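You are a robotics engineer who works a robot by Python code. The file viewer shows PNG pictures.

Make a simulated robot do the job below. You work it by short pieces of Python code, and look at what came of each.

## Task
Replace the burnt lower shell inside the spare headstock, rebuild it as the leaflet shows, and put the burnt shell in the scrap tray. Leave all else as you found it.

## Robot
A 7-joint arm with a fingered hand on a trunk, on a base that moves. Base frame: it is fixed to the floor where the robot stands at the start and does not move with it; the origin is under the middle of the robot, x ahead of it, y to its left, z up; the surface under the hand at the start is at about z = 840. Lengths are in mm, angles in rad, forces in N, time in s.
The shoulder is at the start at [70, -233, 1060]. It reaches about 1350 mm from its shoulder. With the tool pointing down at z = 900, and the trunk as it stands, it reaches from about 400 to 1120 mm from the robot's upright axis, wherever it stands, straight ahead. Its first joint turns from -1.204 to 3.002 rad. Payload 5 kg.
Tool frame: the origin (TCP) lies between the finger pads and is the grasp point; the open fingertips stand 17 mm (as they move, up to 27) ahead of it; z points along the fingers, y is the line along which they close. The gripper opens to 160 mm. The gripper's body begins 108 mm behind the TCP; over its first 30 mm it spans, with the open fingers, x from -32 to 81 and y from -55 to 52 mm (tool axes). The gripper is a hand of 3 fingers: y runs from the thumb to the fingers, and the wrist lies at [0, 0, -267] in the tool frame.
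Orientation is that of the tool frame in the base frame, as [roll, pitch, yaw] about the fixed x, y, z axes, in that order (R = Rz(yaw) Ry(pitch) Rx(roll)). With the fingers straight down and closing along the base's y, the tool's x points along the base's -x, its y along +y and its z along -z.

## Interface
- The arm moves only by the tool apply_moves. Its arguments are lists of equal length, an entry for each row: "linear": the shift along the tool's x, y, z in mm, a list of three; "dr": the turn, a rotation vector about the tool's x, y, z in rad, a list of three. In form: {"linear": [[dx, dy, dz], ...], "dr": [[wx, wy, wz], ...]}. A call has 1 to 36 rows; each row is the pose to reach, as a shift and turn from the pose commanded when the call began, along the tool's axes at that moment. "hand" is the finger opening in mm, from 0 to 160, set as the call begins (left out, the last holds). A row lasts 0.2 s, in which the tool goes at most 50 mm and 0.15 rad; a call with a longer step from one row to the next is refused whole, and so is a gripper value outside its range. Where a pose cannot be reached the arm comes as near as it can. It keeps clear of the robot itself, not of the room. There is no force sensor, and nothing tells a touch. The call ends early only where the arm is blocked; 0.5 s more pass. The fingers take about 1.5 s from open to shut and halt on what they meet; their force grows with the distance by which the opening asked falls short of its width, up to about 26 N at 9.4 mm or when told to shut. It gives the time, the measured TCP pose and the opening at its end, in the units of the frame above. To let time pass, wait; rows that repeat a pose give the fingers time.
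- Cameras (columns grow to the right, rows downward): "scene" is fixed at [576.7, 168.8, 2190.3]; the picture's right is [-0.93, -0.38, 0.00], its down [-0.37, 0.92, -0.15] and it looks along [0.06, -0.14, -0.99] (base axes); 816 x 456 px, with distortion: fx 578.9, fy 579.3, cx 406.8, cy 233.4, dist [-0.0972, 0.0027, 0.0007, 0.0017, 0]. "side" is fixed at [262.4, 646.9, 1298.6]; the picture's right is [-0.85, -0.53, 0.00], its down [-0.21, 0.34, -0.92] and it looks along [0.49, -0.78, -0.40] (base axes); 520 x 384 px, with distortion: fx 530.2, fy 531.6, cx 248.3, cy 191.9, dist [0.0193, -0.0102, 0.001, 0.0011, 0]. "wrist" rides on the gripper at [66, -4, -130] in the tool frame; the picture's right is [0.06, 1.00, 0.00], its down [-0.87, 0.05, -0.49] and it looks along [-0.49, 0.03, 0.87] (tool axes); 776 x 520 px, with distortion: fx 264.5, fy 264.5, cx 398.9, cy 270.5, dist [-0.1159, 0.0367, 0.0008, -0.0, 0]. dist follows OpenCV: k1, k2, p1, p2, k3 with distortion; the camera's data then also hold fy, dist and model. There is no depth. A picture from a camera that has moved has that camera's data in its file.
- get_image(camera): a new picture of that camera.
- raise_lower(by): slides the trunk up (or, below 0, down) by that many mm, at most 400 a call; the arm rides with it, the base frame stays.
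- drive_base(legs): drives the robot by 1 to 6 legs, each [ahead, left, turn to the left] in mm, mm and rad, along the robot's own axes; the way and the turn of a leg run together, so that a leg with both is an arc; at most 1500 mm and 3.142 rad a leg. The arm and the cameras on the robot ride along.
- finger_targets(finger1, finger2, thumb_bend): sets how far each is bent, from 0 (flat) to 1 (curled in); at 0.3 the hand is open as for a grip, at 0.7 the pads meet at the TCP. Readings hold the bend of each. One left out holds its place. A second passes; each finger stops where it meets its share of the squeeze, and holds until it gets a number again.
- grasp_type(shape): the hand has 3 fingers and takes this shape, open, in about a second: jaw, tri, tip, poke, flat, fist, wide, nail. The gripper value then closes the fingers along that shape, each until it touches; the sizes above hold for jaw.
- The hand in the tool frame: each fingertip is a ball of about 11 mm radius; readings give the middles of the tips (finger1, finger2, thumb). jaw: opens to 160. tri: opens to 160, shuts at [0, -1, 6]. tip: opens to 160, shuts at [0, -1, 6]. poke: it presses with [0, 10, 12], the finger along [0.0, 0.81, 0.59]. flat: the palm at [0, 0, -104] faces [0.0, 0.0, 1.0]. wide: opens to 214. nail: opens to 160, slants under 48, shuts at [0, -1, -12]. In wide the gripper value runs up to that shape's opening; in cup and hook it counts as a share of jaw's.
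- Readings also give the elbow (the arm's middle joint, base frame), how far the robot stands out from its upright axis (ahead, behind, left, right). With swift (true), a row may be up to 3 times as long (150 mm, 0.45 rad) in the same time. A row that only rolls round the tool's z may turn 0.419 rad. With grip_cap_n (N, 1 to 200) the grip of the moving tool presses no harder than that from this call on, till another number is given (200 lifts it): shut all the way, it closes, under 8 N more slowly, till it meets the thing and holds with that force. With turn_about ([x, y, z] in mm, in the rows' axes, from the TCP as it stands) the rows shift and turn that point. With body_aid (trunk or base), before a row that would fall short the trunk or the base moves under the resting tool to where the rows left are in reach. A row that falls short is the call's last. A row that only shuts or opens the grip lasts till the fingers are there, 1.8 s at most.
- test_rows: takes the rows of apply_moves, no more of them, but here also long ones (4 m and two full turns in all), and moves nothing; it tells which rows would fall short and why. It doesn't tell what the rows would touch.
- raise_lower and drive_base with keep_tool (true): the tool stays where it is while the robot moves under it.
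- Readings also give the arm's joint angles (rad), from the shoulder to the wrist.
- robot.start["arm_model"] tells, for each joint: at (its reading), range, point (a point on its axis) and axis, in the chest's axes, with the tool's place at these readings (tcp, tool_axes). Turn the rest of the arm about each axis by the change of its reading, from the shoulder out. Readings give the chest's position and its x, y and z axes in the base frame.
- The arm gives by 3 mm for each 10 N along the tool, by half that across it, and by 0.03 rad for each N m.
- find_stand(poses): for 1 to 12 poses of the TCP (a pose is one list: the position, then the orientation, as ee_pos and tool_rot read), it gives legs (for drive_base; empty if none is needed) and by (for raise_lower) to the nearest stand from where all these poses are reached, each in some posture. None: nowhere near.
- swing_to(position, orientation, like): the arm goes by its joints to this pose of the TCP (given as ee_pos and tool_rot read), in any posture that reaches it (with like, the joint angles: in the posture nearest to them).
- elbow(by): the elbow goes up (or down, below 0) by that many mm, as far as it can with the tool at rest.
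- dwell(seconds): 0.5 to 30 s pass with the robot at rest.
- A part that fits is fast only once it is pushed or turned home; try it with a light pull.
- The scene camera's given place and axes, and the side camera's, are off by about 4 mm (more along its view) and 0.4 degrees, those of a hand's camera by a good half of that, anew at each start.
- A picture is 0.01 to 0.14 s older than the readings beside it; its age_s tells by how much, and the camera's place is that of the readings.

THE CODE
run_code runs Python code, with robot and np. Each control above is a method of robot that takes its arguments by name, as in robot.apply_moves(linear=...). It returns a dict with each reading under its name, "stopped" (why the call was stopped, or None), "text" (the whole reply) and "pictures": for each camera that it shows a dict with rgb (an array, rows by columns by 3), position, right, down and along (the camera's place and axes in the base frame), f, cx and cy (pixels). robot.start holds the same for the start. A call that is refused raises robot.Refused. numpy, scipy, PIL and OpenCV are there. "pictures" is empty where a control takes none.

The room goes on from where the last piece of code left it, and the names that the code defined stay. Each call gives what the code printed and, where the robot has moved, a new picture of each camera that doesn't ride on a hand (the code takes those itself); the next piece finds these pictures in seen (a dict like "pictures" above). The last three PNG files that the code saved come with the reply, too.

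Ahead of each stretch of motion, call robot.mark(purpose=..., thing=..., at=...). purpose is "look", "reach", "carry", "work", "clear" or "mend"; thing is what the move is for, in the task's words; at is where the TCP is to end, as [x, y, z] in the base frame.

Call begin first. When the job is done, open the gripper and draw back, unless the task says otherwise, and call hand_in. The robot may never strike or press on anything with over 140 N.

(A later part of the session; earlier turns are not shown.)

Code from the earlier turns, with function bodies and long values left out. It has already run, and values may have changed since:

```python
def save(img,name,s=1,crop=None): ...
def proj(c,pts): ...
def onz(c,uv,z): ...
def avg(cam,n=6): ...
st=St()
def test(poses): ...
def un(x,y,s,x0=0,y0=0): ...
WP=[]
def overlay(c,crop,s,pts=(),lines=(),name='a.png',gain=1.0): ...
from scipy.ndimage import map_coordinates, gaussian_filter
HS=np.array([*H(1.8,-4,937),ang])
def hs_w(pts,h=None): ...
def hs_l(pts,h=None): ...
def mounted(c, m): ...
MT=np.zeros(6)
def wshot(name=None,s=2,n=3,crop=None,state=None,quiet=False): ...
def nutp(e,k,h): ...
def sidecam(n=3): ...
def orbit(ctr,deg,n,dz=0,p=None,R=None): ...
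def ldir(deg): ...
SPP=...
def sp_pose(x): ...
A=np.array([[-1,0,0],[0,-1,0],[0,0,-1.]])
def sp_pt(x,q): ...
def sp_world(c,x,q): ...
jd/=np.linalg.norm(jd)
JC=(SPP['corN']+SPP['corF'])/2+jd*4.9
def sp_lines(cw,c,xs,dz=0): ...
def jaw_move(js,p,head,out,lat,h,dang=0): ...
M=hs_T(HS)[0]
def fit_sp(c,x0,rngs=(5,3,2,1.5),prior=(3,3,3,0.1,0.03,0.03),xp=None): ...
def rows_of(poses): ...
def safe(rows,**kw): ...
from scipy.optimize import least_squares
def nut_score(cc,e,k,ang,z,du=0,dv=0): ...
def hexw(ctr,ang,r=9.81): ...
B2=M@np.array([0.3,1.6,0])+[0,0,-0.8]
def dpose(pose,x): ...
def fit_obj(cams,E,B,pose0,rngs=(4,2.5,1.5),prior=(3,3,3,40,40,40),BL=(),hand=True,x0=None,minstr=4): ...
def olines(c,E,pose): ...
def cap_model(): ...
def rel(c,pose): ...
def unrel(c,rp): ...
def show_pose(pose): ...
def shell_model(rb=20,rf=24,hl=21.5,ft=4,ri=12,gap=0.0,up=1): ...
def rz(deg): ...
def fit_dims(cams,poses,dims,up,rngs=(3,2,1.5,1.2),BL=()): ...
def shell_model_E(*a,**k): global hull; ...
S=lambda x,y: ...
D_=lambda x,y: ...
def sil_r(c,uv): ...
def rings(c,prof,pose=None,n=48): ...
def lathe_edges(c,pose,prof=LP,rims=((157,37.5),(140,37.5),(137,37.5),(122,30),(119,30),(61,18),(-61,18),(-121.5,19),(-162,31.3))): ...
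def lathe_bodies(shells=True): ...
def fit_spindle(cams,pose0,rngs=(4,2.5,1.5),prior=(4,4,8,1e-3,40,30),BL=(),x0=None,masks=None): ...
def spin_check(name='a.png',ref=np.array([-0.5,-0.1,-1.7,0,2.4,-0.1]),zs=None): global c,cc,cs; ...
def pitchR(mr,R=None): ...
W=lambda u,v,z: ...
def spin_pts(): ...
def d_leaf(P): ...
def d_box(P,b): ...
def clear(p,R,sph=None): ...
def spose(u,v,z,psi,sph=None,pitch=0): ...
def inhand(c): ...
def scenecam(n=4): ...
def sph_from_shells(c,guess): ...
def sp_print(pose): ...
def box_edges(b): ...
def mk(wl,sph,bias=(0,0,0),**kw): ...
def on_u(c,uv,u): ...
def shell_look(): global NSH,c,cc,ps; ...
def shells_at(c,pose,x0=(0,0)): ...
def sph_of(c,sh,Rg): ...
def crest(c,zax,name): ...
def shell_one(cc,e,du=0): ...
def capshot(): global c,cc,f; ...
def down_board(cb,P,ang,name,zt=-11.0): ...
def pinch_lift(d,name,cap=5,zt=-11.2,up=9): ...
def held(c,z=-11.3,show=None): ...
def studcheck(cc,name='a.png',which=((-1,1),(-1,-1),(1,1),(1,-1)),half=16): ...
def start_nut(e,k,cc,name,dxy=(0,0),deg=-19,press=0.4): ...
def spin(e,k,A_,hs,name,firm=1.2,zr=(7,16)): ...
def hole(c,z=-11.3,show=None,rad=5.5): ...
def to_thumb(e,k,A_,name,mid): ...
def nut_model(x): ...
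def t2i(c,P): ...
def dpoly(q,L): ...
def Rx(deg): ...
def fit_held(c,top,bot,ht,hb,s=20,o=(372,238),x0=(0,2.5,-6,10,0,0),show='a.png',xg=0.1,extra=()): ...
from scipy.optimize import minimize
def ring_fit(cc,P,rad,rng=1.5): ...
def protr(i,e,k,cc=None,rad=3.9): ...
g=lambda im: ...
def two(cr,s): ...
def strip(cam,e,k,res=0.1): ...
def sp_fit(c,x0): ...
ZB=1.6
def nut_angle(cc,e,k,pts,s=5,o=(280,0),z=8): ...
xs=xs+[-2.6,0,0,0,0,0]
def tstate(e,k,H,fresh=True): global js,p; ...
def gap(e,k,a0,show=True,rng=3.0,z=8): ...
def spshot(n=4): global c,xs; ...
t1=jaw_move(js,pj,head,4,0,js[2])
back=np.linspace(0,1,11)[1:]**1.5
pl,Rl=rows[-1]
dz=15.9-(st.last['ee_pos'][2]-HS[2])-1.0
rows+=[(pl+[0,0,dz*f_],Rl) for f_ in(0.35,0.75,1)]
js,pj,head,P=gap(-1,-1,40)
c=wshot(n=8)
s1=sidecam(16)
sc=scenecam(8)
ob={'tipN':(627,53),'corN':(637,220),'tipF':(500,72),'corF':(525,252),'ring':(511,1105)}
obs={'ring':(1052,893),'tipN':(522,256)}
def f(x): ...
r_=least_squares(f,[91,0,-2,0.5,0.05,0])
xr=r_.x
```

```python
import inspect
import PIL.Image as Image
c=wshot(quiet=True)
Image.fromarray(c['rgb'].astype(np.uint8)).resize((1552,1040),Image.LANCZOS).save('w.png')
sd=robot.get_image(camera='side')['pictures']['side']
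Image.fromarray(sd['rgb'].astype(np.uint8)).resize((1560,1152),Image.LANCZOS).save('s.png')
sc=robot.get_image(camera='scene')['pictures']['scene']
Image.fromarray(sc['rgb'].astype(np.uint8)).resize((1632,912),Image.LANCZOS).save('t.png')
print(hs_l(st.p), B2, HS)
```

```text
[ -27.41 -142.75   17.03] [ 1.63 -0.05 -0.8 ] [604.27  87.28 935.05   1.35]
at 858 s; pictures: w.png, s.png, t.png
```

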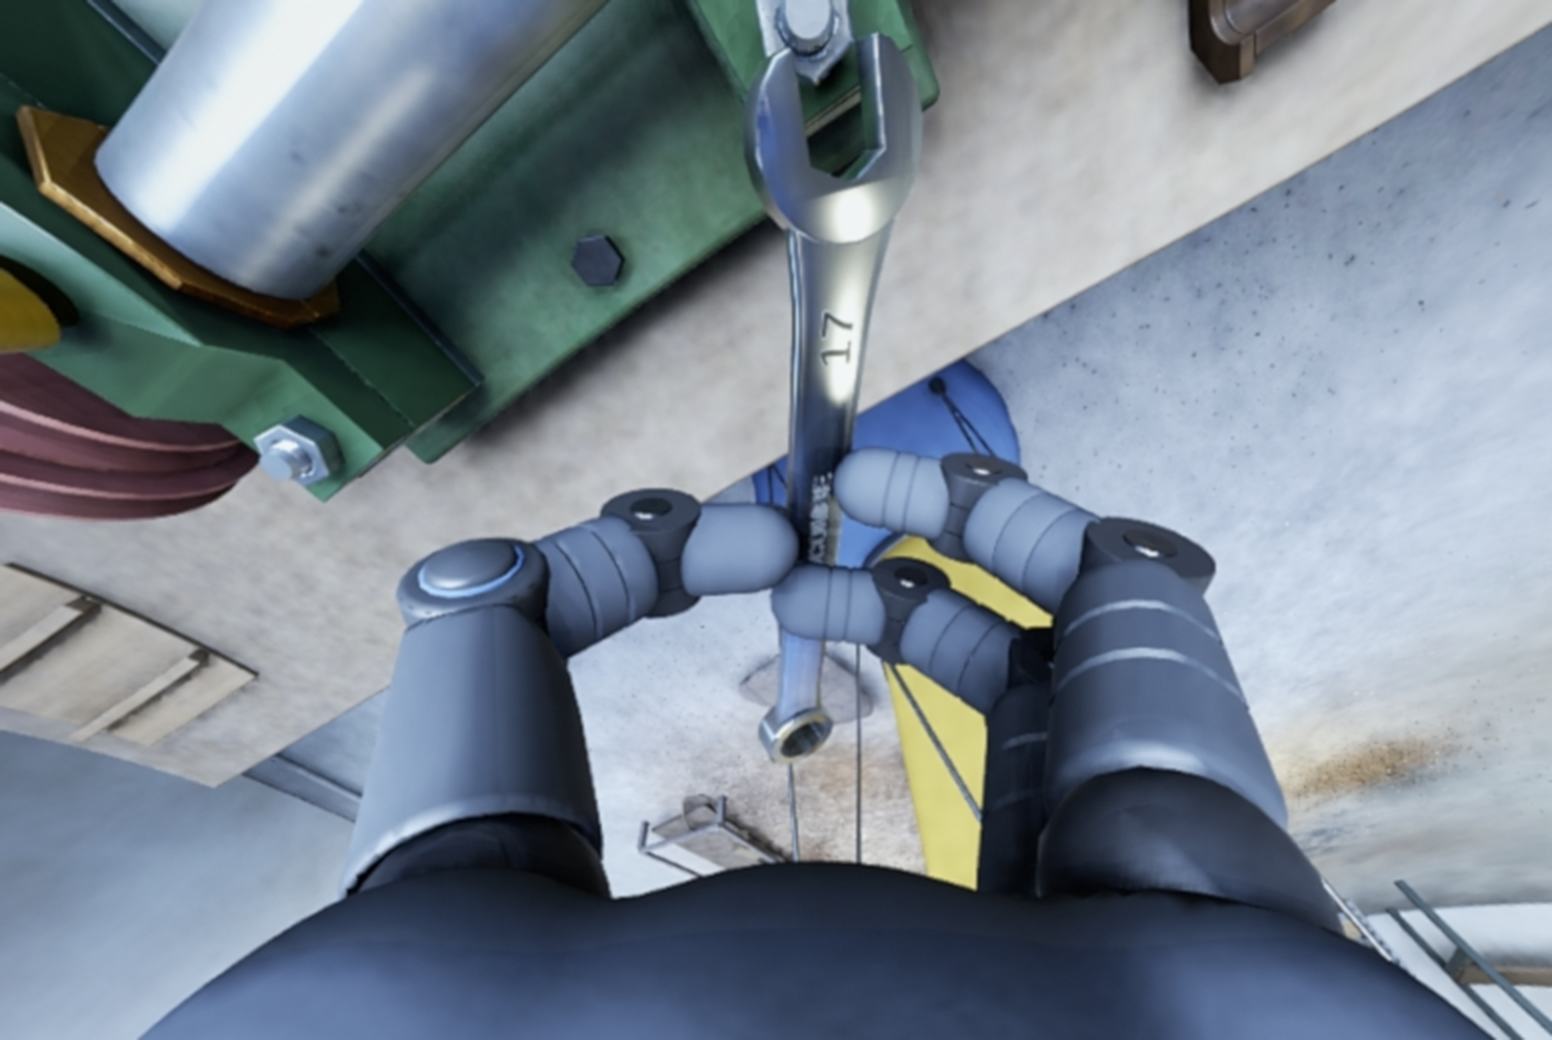

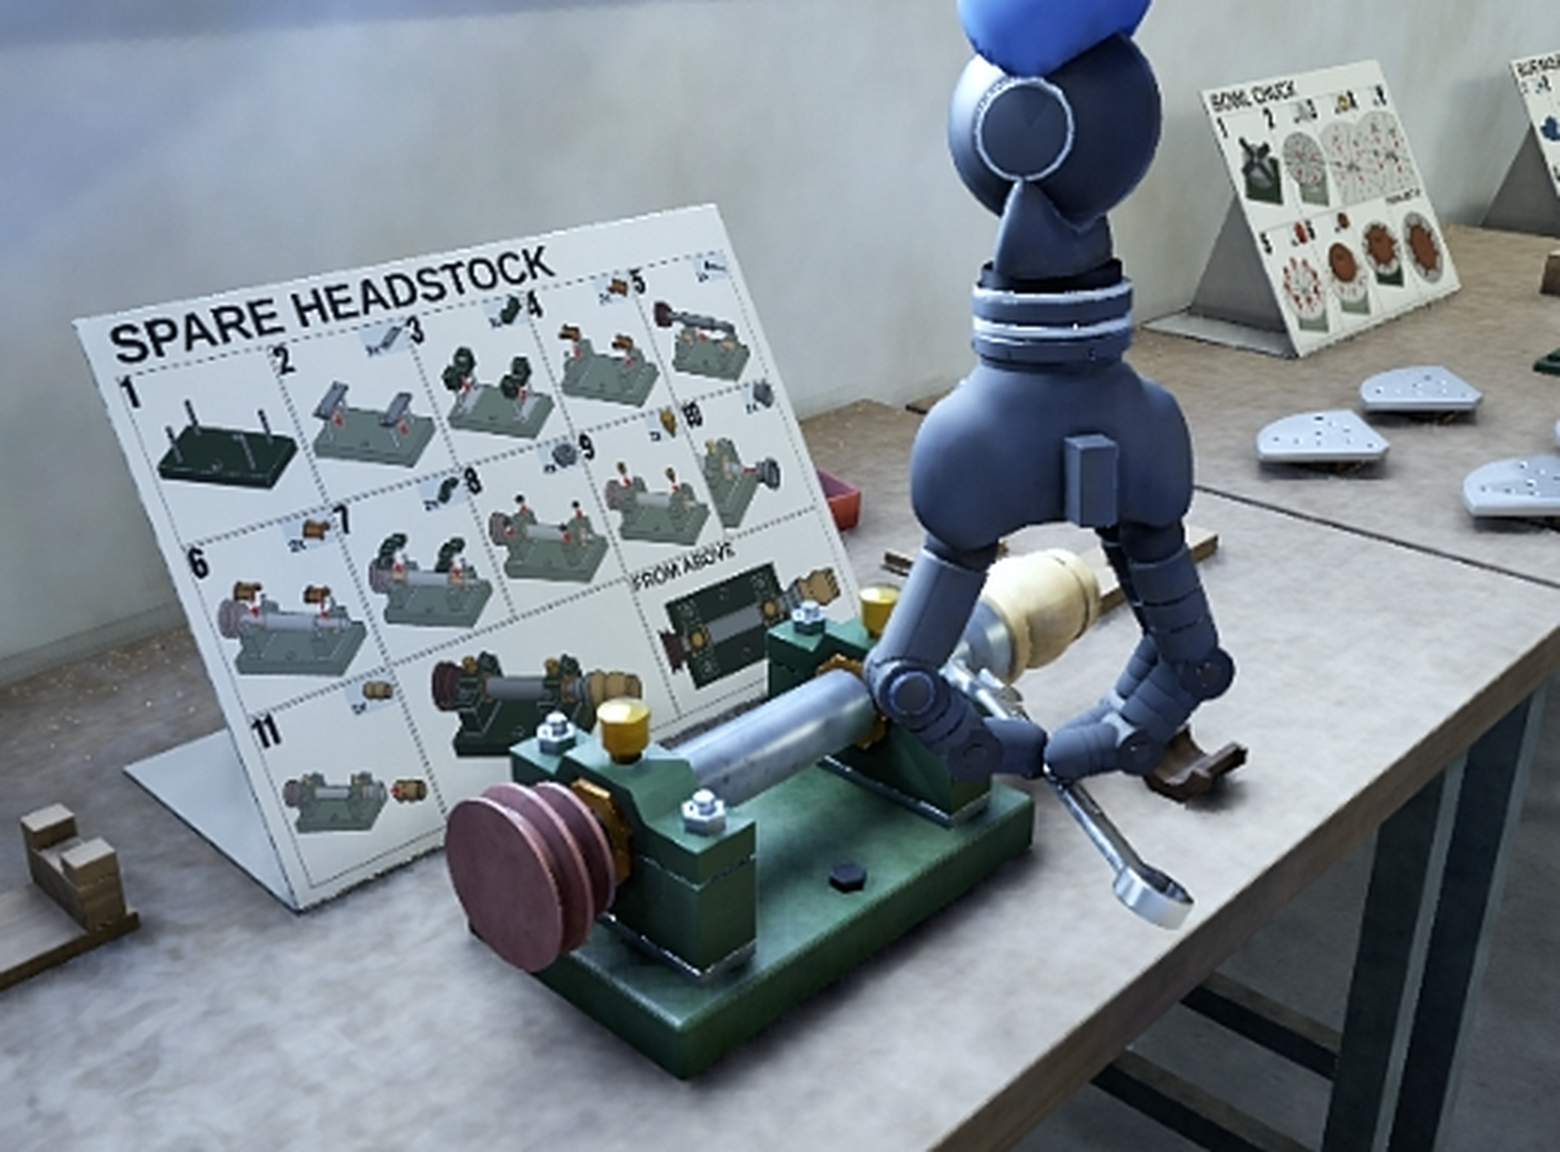

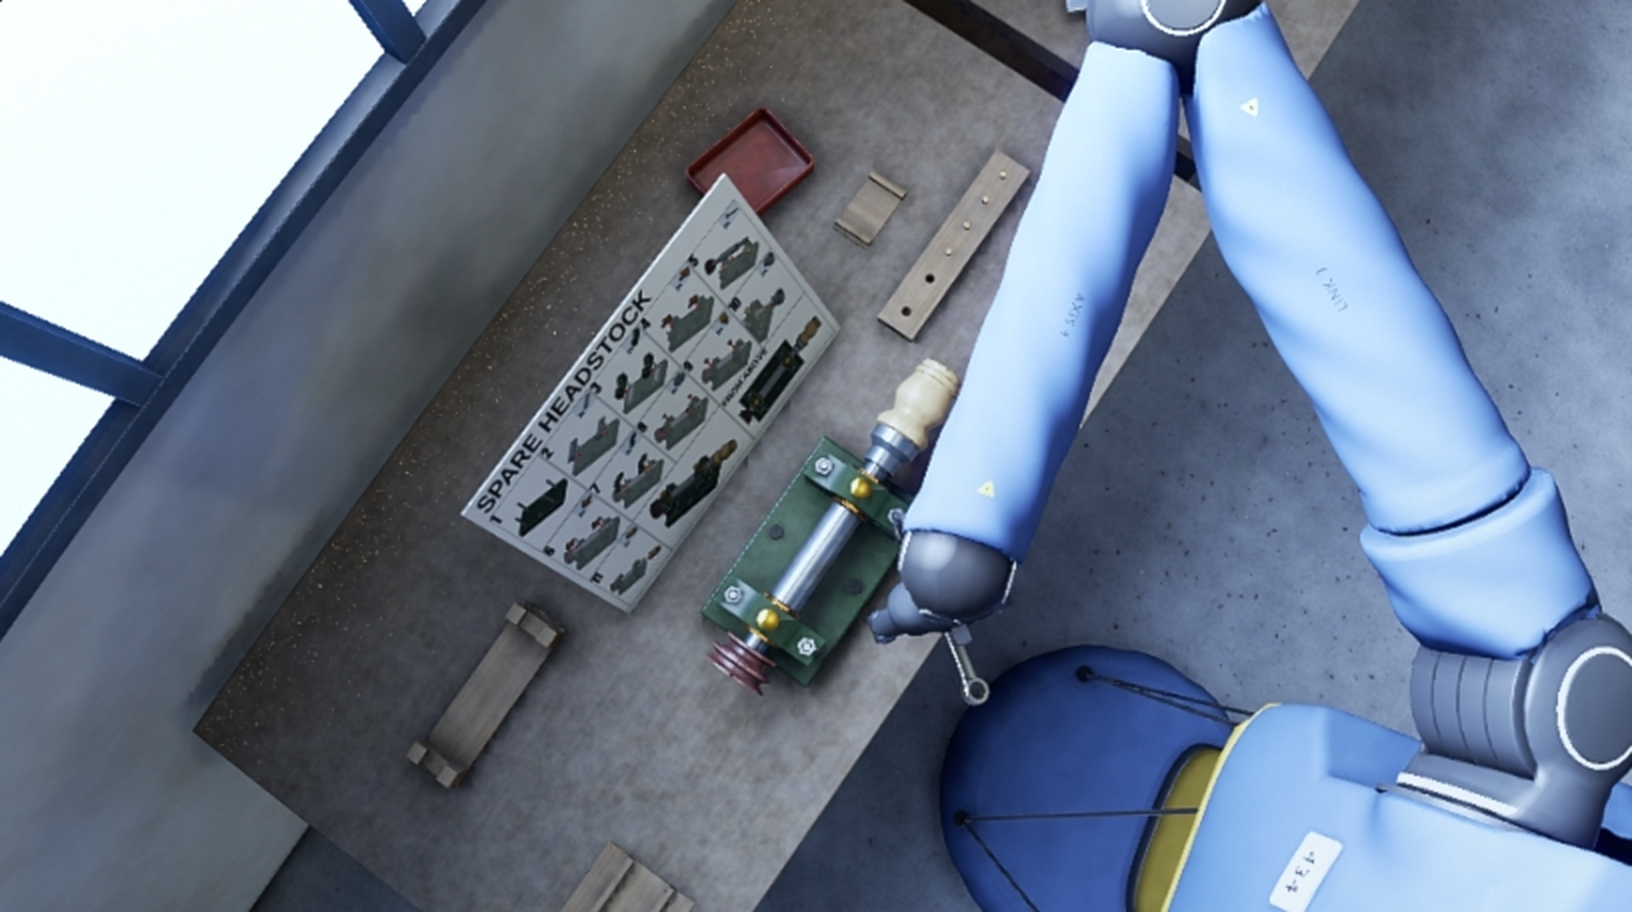

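```python
piv=hs_w([-80,-53,15])+B2*np.array([1,1,0])
n=14
w=np.array([min(1,0.3+0.25*i,0.4+0.3*(n-1-i)) for i in range(n)]);s=np.cumsum(w)/w.sum()
rows=[]
for a in s: rows+=orbit(piv,-42*a,1)
print(hs_l(rows[-1][0]),test(rows))
robot.mark(purpose='mend',thing='spanner',at=list(rows[-1][0]))
r=safe(rows)
c=wshot('w.png',quiet=False)
print(st.last['fingertips'])
xr2=sp_fit(c,xr)
sd=robot.get_image(camera='side')['pictures']['side']
Image.fromarray(sd['rgb'].astype(np.uint8)).resize((1560,1152),Image.LANCZOS).save('s.png')
```

```text
[ 20.28 -84.3   17.03] every row is in reach
fingertips at the last pose, as now bent (base frame): [[508.0, 109.0, 956.0], [524.0, 138.0, 970.0], [536.0, 123.0, 970.0]]
t 861.3 pos [526.3 125.5 948.8] H [ 21.52 -87.92 948.8 ] err [ 0.01  0.31 -3.27] rot err [-0.4 -1.4 -0.3] open 0.0 stop None
   tips [[15.0, 4.4, -12.0], [-14.7, 2.9, -13.5], [-0.8, -6.4, -15.7]] q [1.808, 0.674, -1.998, 2.311, -1.141, -0.014, 0.0]
pic 301 tcp local [ 20.25 -83.59  15.12] off cmd [-0.03  0.71 -1.9 ] rot [-0.5  0.3 -0.2]
[[15.0, 4.4, -12.0], [-14.7, 2.9, -13.5], [-0.8, -6.4, -15.7]]
spanner in hand [94.09  1.97 -4.03] [31.02  2.96 -1.98] 0.47 109
at 863 s; pictures: scene, side, w.png, sp.png, s.png
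```

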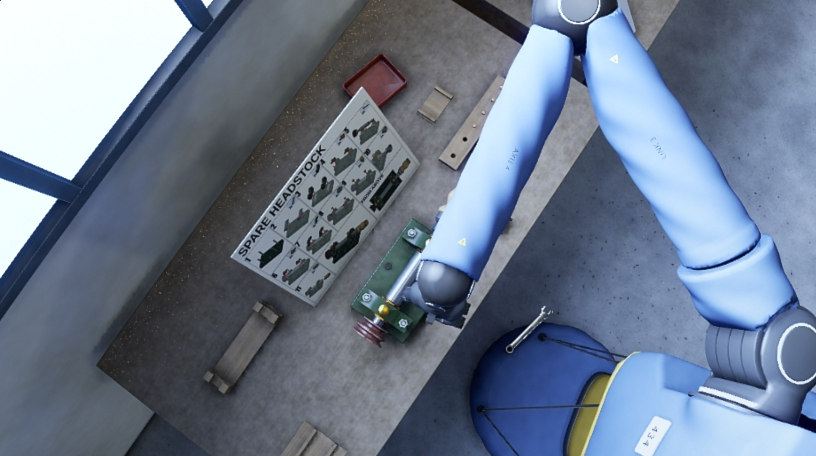

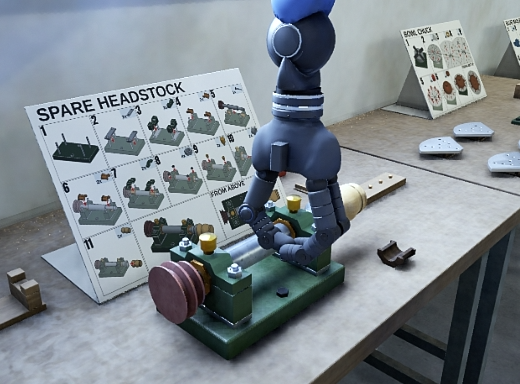

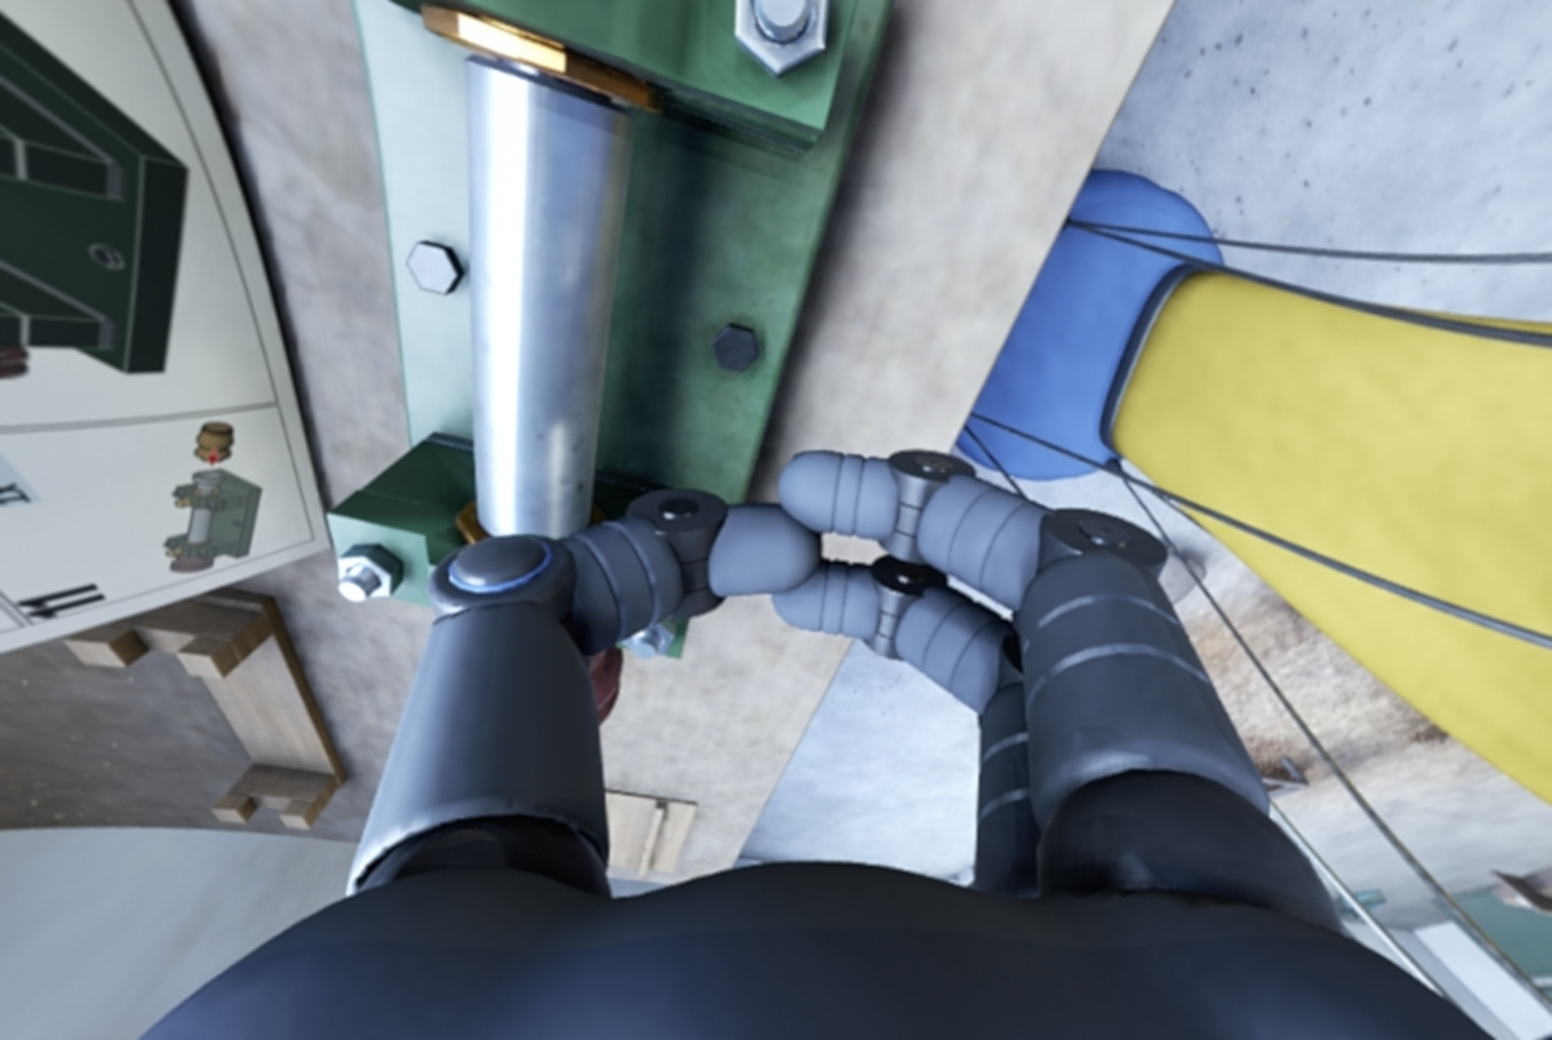

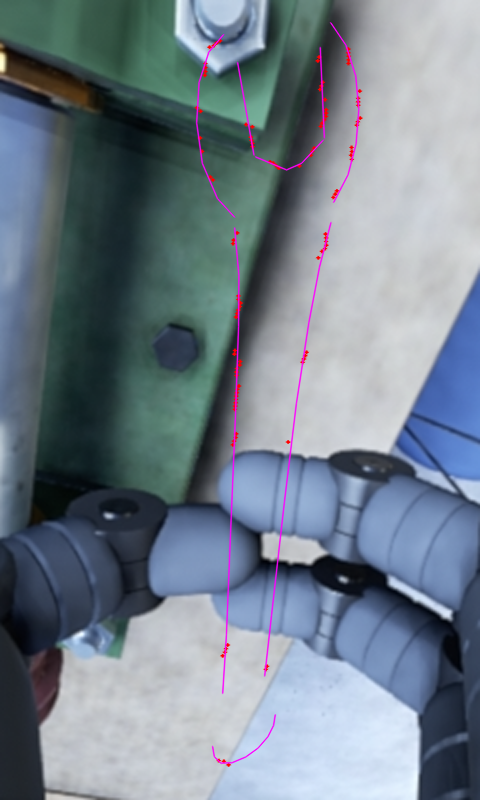

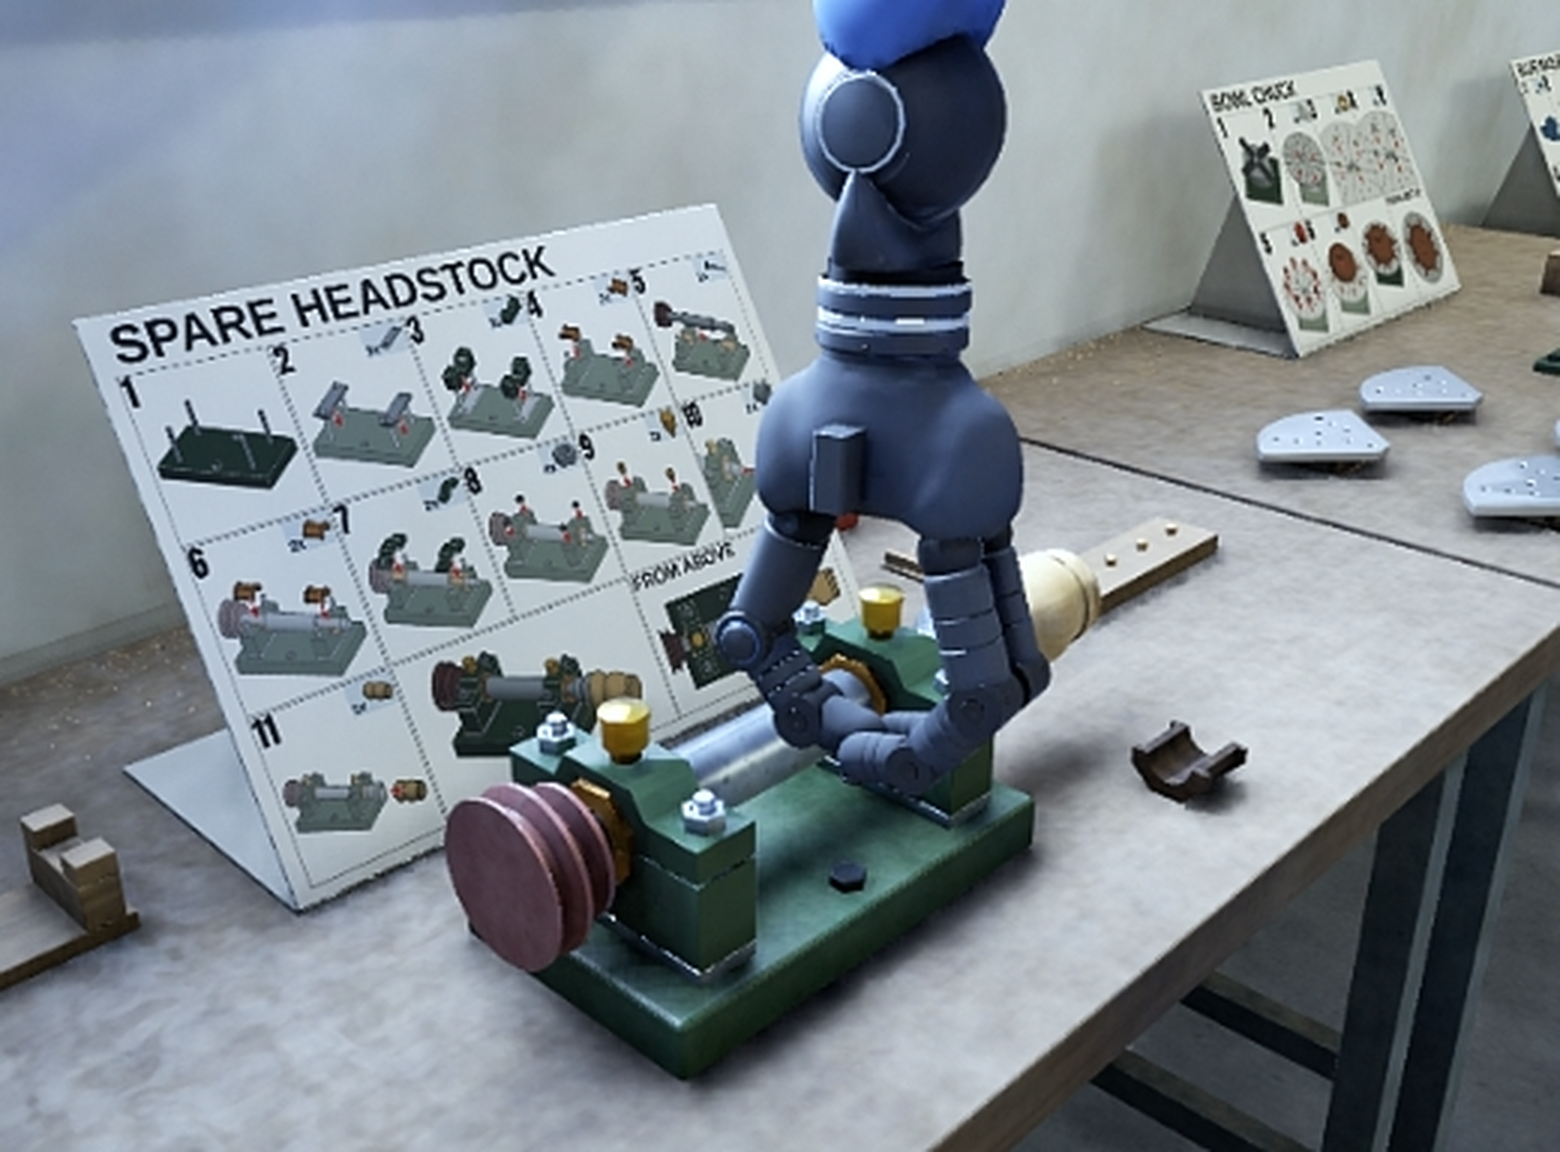

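```python
sc=avg('scene',6)
save(sc['rgb'],'t.png',7,(460,280,640,440))
c=wshot(n=6,quiet=True)
save(c['rgb'],'w.png',7,(460,60,680,260))
print({k:v for k,v in st.last.items() if k not in('pictures','text')})
import json
print(json.dumps({k:v for k,v in robot.start.items() if k not in('pictures',)},default=str)[:6000])
```

```text
{'stopped': None, 't': 861.3, 'ee_pos': [526.3, 125.5, 948.8], 'tool_rot': [3.108, 0.104, -1.559], 'opening': 0.0, 'shape': 'nail', 'bend': [0.77, 0.77, 0.86], 'fingertips': [[15.0, 4.4, -12.0], [-14.7, 2.9, -13.5], [-0.8, -6.4, -15.7]], 'joint angles': [1.808, 0.674, -1.998, 2.311, -1.141, -0.014, 0.0], 'elbow': [509.7, -308.4, 1449.4], "joints allow a turn about the tool's z of": [2.967, -2.967], 'trunk travel left (down, up)': [-744.0, 196.0], 'robot x, y, heading': [-10.8, 250.3, 0.001], 'stands out': [615.0, 280.0, 280.0, 655.0], 'chest position': [-3.3, 242.9, 1356.0], 'chest axes': [[1.0, -0.0015, -0.0042], [0.0015, 1.0, 0.0037], [0.0042, -0.0037, 1.0]]}
{"stopped": null, "text": "t: 0.0\nee_pos: [800.5, -7.1, 1082.7]\ntool_rot: [-3.141, -0.002, 3.142]\nopening: 160.1\nshape: jaw\nbend: [0.3, 0.3, 0.3]\nfingertips: [[15.2, 89.9, 7.3], [-14.7, 90.0, 6.6], [-0.2, -91.9, 5.0]]\njoint angles: [2.325, 0.209, -2.014, 1.417, -1.461, 0.759, 1.08]\nelbow: [485.4, -318.6, 1427.7]\ntrunk travel left (down, up): [-450.0, 490.0]\nrobot x, y, heading: [-2.9, -6.1, -0.002]\nstands out: [866.0, 280.0, 280.0, 415.0]\nchest position: [4.5, -2.6, 1059.3]\nchest axes: [[1.0, 0.0, -0.0047], [0.0, 1.0, 0.0021], [0.0047, -0.0021, 1.0]]", "t": 0.0, "ee_pos": [800.5, -7.1, 1082.7], "tool_rot": [-3.141, -0.002, 3.142], "opening": 160.1, "shape": "jaw", "bend": [0.3, 0.3, 0.3], "fingertips": [[15.2, 89.9, 7.3], [-14.7, 90.0, 6.6], [-0.2, -91.9, 5.0]], "joint angles":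 [2.325, 0.209, -2.014, 1.417, -1.461, 0.759, 1.08], "elbow": [485.4, -318.6, 1427.7], "trunk travel left (down, up)": [-450.0, 490.0], "robot x, y, heading": [-2.9, -6.1, -0.002], "stands out": [866.0, 280.0, 280.0, 415.0], "chest position": [4.5, -2.6, 1059.3], "chest axes": [[1.0, 0.0, -0.0047], [0.0, 1.0, 0.0021], [0.0047, -0.0021, 1.0]], "arm_model": {"at": [2.32548, 0.20909, -2.01463, 1.41668, -1.46067, 0.75835, 1.08071], "range": [[-1.15192, 2.96706], [-0.40143, 2.56563], [-2.56563, 2.56563], [0.03491, 2.51327], [-1.46608, 1.46608], [-2.00713, 2.00713], [-3.00197, 3.00197]], "point": [[65.0, -143.0, 1.2], [65.0, -230.9, 1.3], [184.6, -265.7, 114.9], [479.7, -313.4, 372.9], [730.8, 30.5, 365.7], [788.5, -0.3, 297.9], [788.9, -0.5, 242.9]], "axis": [[0.0, -1.0, 0.0021], [0.6885, -0.0016, -0.7252], [0.7094, -0.2061, 0.6739], [-0.5572, 0.4215, 0.7155], [0.6348, -0.3393, 0.6942], [0.4709, 0.8822, 0.0006], [0.0082, -0.0037, -1.0]], "slides": [false, false, false, false, false, false, false], "tcp": [790.7, -1.3, 31.2], "tool_axes": [[-1.0, 0.0002, -0.0082], [0.0003, 1.0, -0.0037], [0.0082, -0.0037, -1.0]]}}
at 867 s; pictures: t.png, w.png
```

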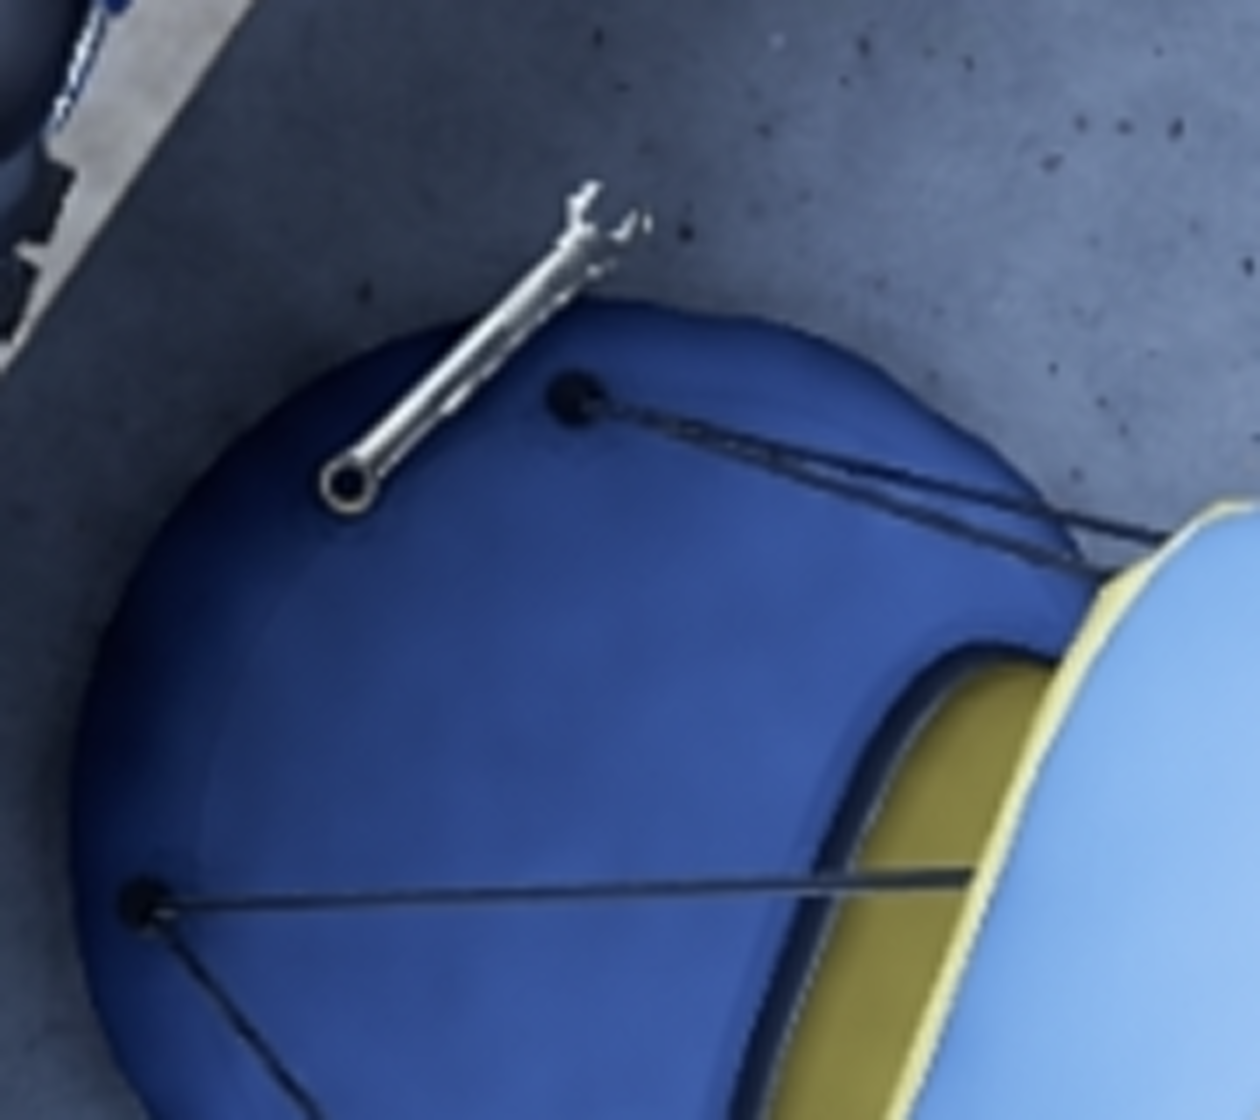

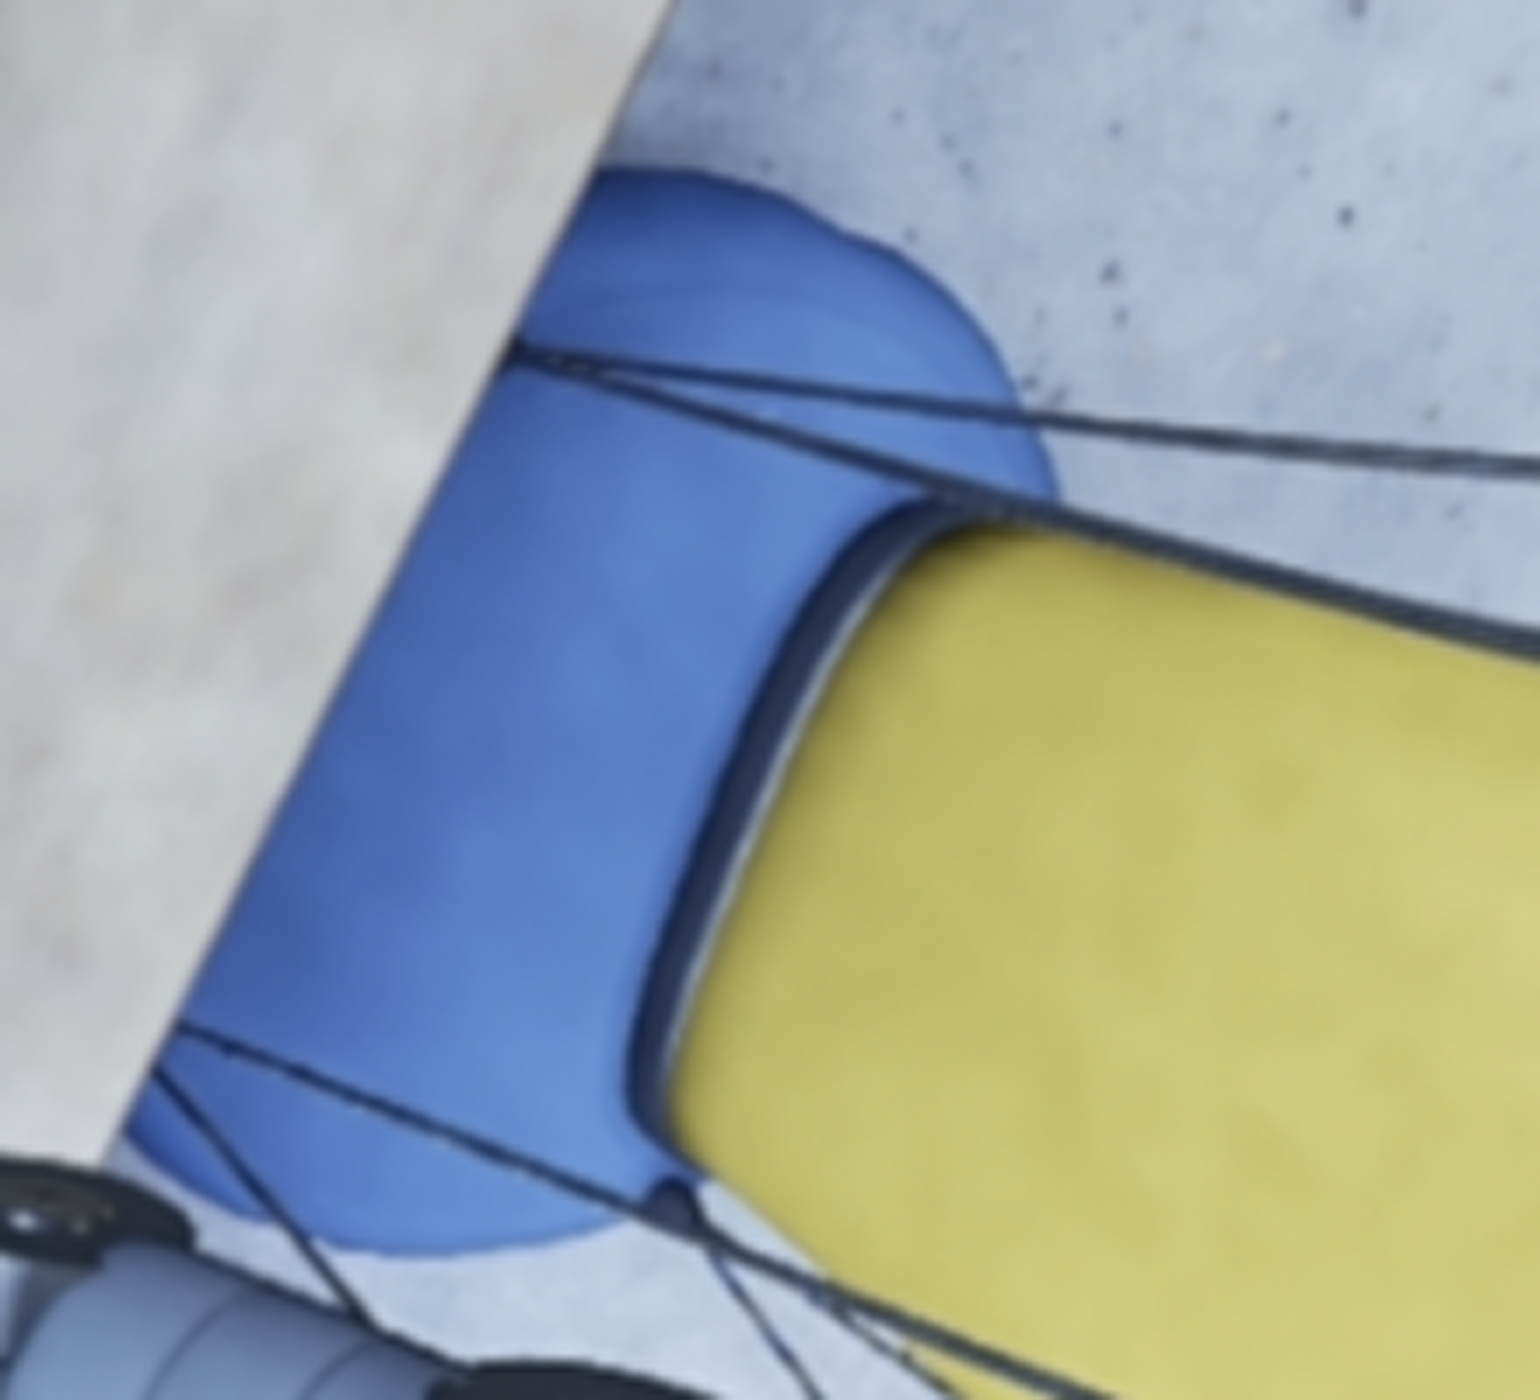

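```python
sc=scenecam(8)
ring=un(349,484,7,460,280);jaw=un(603,222,7,460,280)
for z in range(0,400,50):
    a=onz(sc,ring,z);b=onz(sc,jaw,z);print(z,np.round(a),np.round(b),np.linalg.norm(a-b).round(1), 'rel. robot',np.round(a[:2]-[-10.8,250.3]),np.round(b[:2]-[-10.8,250.3]),np.round(np.linalg.norm((a+b)[:2]/2-[-10.8,250.3])))
for nm,px in(('anchorR',(575,398)),('anchorL',(147,905))):
    for z in (150,200,250,300): print(nm,z,np.round(onz(sc,un(*px,7,460,280),z)-[-10.8,250.3,0]))
print(np.linalg.norm(JC-SPP['ring']))
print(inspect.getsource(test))
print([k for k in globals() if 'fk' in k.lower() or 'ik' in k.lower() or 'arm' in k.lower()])
```

```text
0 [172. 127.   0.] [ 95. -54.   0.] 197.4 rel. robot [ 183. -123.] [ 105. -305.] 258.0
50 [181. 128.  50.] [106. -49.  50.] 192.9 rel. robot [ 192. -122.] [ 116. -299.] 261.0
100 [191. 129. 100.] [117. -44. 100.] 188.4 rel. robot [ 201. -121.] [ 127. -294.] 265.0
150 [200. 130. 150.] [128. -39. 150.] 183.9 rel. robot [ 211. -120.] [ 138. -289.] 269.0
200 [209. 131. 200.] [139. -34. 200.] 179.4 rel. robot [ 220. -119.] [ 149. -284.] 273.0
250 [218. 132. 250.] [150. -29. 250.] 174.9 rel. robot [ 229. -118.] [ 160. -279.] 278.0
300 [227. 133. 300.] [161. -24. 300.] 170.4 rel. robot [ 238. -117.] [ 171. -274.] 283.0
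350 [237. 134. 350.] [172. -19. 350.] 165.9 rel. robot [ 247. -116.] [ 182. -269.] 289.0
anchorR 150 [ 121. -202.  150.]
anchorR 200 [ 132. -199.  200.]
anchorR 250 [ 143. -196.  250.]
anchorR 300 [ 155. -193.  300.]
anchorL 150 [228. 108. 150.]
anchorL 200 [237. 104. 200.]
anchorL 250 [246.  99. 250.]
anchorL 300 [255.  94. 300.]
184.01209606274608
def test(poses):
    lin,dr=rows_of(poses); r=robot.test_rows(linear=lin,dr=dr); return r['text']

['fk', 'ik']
at 869 s; pictures: none, as the robot has not moved
```

```python
a=np.array([200,130,155.]);b=np.array([128,-39,155.])
d=(b-a)/np.linalg.norm(b-a)
def Rsp(d,z=np.array([0,0,-1.])):
    x=d-z*(d@z);x/=np.linalg.norm(x);return np.stack([x,np.cross(z,x),z],1)
for sg in(1,-1):
  for dz in (150,50,5):
    P=(a+b)/2+[0,0,dz]
    t_=robot.test_rows(**dict(zip(('linear','dr'),rows_of([(st.p+[-250,-200,100],st.R),(P,Rsp(sg*d))]))))['text']
    print(sg,dz,t_,'\n')
```

```text
1 150 would fall short: row 1, 2 (row 1: joint 3, 4 at its end (1 is at the shoulder); short by 229.0 mm and 0.0 rad; another posture of the arm reaches the last pose; with body_aid the robot looks for a place from which the rows are in reach)
fingertips at the last pose, as now bent (base frame): [[156.0, 31.0, 315.0], [169.0, 58.0, 316.0], [171.0, 41.0, 319.0]] 

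1 50 would fall short: row 1, 2 (row 1: joint 3, 4 at its end (1 is at the shoulder); short by 229.0 mm and 0.0 rad; no clear posture reaches the last pose from here; it does with the base 71.0 mm ahead and 71.0 to the left; it does with the tool turned by [0.105, 0.244, 0.0] rad about the base axes; with body_aid the robot looks for a place from which the rows are in reach)
fingertips at the last pose, as now bent (base frame): [[156.0, 30.0, 215.0], [169.0, 58.0, 216.0], [171.0, 40.0, 219.0]] 

1 5 would fall short: row 1, 2 (row 1: joint 3, 4 at its end (1 is at the shoulder); short by 229.0 mm and 0.0 rad; no clear posture reaches the last pose from here; it does with the base 0.0 mm ahead and 100.0 to the left; with body_aid the robot looks for a place from which the rows are in reach)
fingertips at the last pose, as now bent (base frame): [[156.0, 30.0, 170.0], [169.0, 58.0, 172.0], [171.0, 40.0, 174.0]] 

-1 150 would fall short: row 1, 2 (row 1: joint 3, 4 at its end (1 is at the shoulder); short by 229.0 mm and 0.0 rad; another posture of the arm reaches the last pose; with body_aid the robot looks for a place from which the rows are in reach)
fingertips at the last pose, as now bent (base frame): [[175.0, 55.0, 315.0], [162.0, 28.0, 317.0], [160.0, 45.0, 318.0]] 

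-1 50 would fall short: row 1, 2 (row 1: joint 3, 4 at its end (1 is at the shoulder); short by 229.0 mm and 0.0 rad; no clear posture reaches the last pose from here; it does with the base 71.0 mm ahead and 71.0 to the left; it does with the tool turned by [0.105, 0.244, 0.0] rad about the base axes; with body_aid the robot looks for a place from which the rows are in reach)
fingertips at the last pose, as now bent (base frame): [[175.0, 55.0, 214.0], [163.0, 28.0, 217.0], [160.0, 45.0, 218.0]] 

-1 5 would fall short: row 1, 2 (row 1: joint 3, 4 at its end (1 is at the shoulder); short by 229.0 mm and 0.0 rad; no clear posture reaches the last pose from here; it does with the base 0.0 mm ahead and 100.0 to the left; with body_aid the robot looks for a place from which the rows are in reach)
fingertips at the last pose, as now bent (base frame): [[175.0, 55.0, 170.0], [163.0, 28.0, 172.0], [160.0, 45.0, 174.0]]
at 871 s; pictures: scene, side
```

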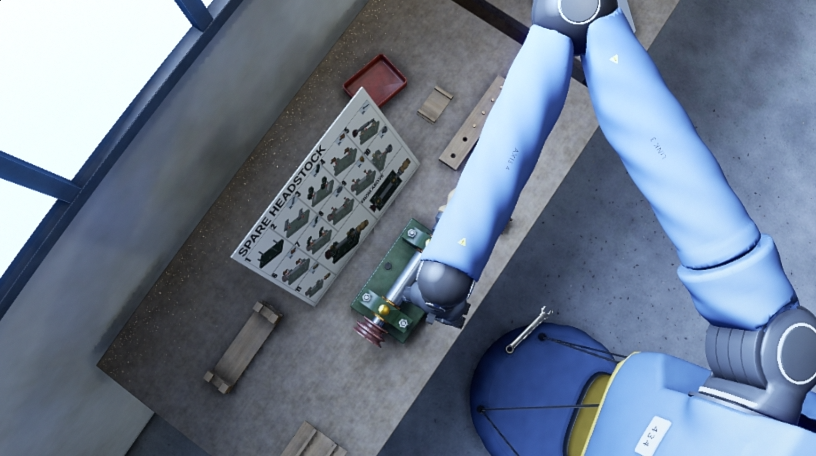

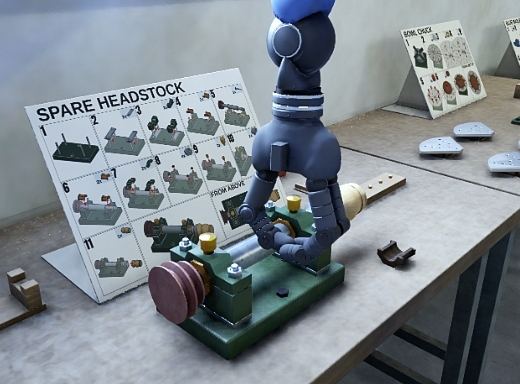

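```python
def tl(P,R):
    t_=robot.test_rows(**dict(zip(('linear','dr'),rows_of([(P,R)]))))['text'].split('\n')[0]
    if 'every' in t_: return 'OK'
    i=t_.find('rad;');return t_[i+5:].replace('; with body_aid the robot looks for a place from which the rows are in reach)','')
rad=np.array([d[1],-d[0],0]);rad*=np.sign(rad@((a+b)/2-[-10.8,250.3,0]))
print(d,rad)
for lean in(0,10,20,30,45):
    z_=np.array([0,0,-1.])*np.cos(np.radians(lean))-rad*np.sin(np.radians(lean))
    for dz in(60,30,0):
        P=(a+b)/2+[0,0,dz]
        print(lean,dz,tl(P,Rsp(d,z_)))
sc2=scenecam(8)
im=np.concatenate([sc['rgb'][290:370,490:570],sc2['rgb'][290:370,490:570]],1)
save(im,'t.png',9)
```

```text
[-0.39 -0.92  0.  ] [ 0.92 -0.39 -0.  ]
0 60 no clear posture reaches the last pose from here; it does with the base 71.0 mm ahead and 71.0 to the left; it does with the tool turned by [0.105, 0.244, 0.0] rad about the base axes
0 30 no clear posture reaches the last pose from here; it does with the base 0.0 mm ahead and 100.0 to the left
0 0 no clear posture reaches the last pose from here; it does with the base 0.0 mm ahead and 100.0 to the left
10 60 OK
10 30 no clear posture reaches the last pose from here; it does with the base 0.0 mm ahead and 100.0 to the left
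10 0 no clear posture reaches the last pose from here; it does with the base 0.0 mm ahead and 100.0 to the left
20 60 OK
20 30 no clear posture reaches the last pose from here; it does with the base 0.0 mm ahead and 100.0 to the left
20 0 no clear posture reaches the last pose from here; it does with the base 0.0 mm ahead and 100.0 to the left
30 60 OK
30 30 no clear posture reaches the last pose from here; it does with the base 0.0 mm ahead and 100.0 to the left
30 0 no clear posture reaches the last pose from here; it does with the base 0.0 mm ahead and 100.0 to the left
45 60 OK
45 30 no clear posture reaches the last pose from here; it does with the base 0.0 mm ahead and 100.0 to the left and the trunk moved by -150.0
45 0 no clear posture reaches the last pose from here; it does with the base 0.0 mm ahead and 100.0 to the left and the trunk moved by -150.0
at 873 s; pictures: scene, side, t.png
```

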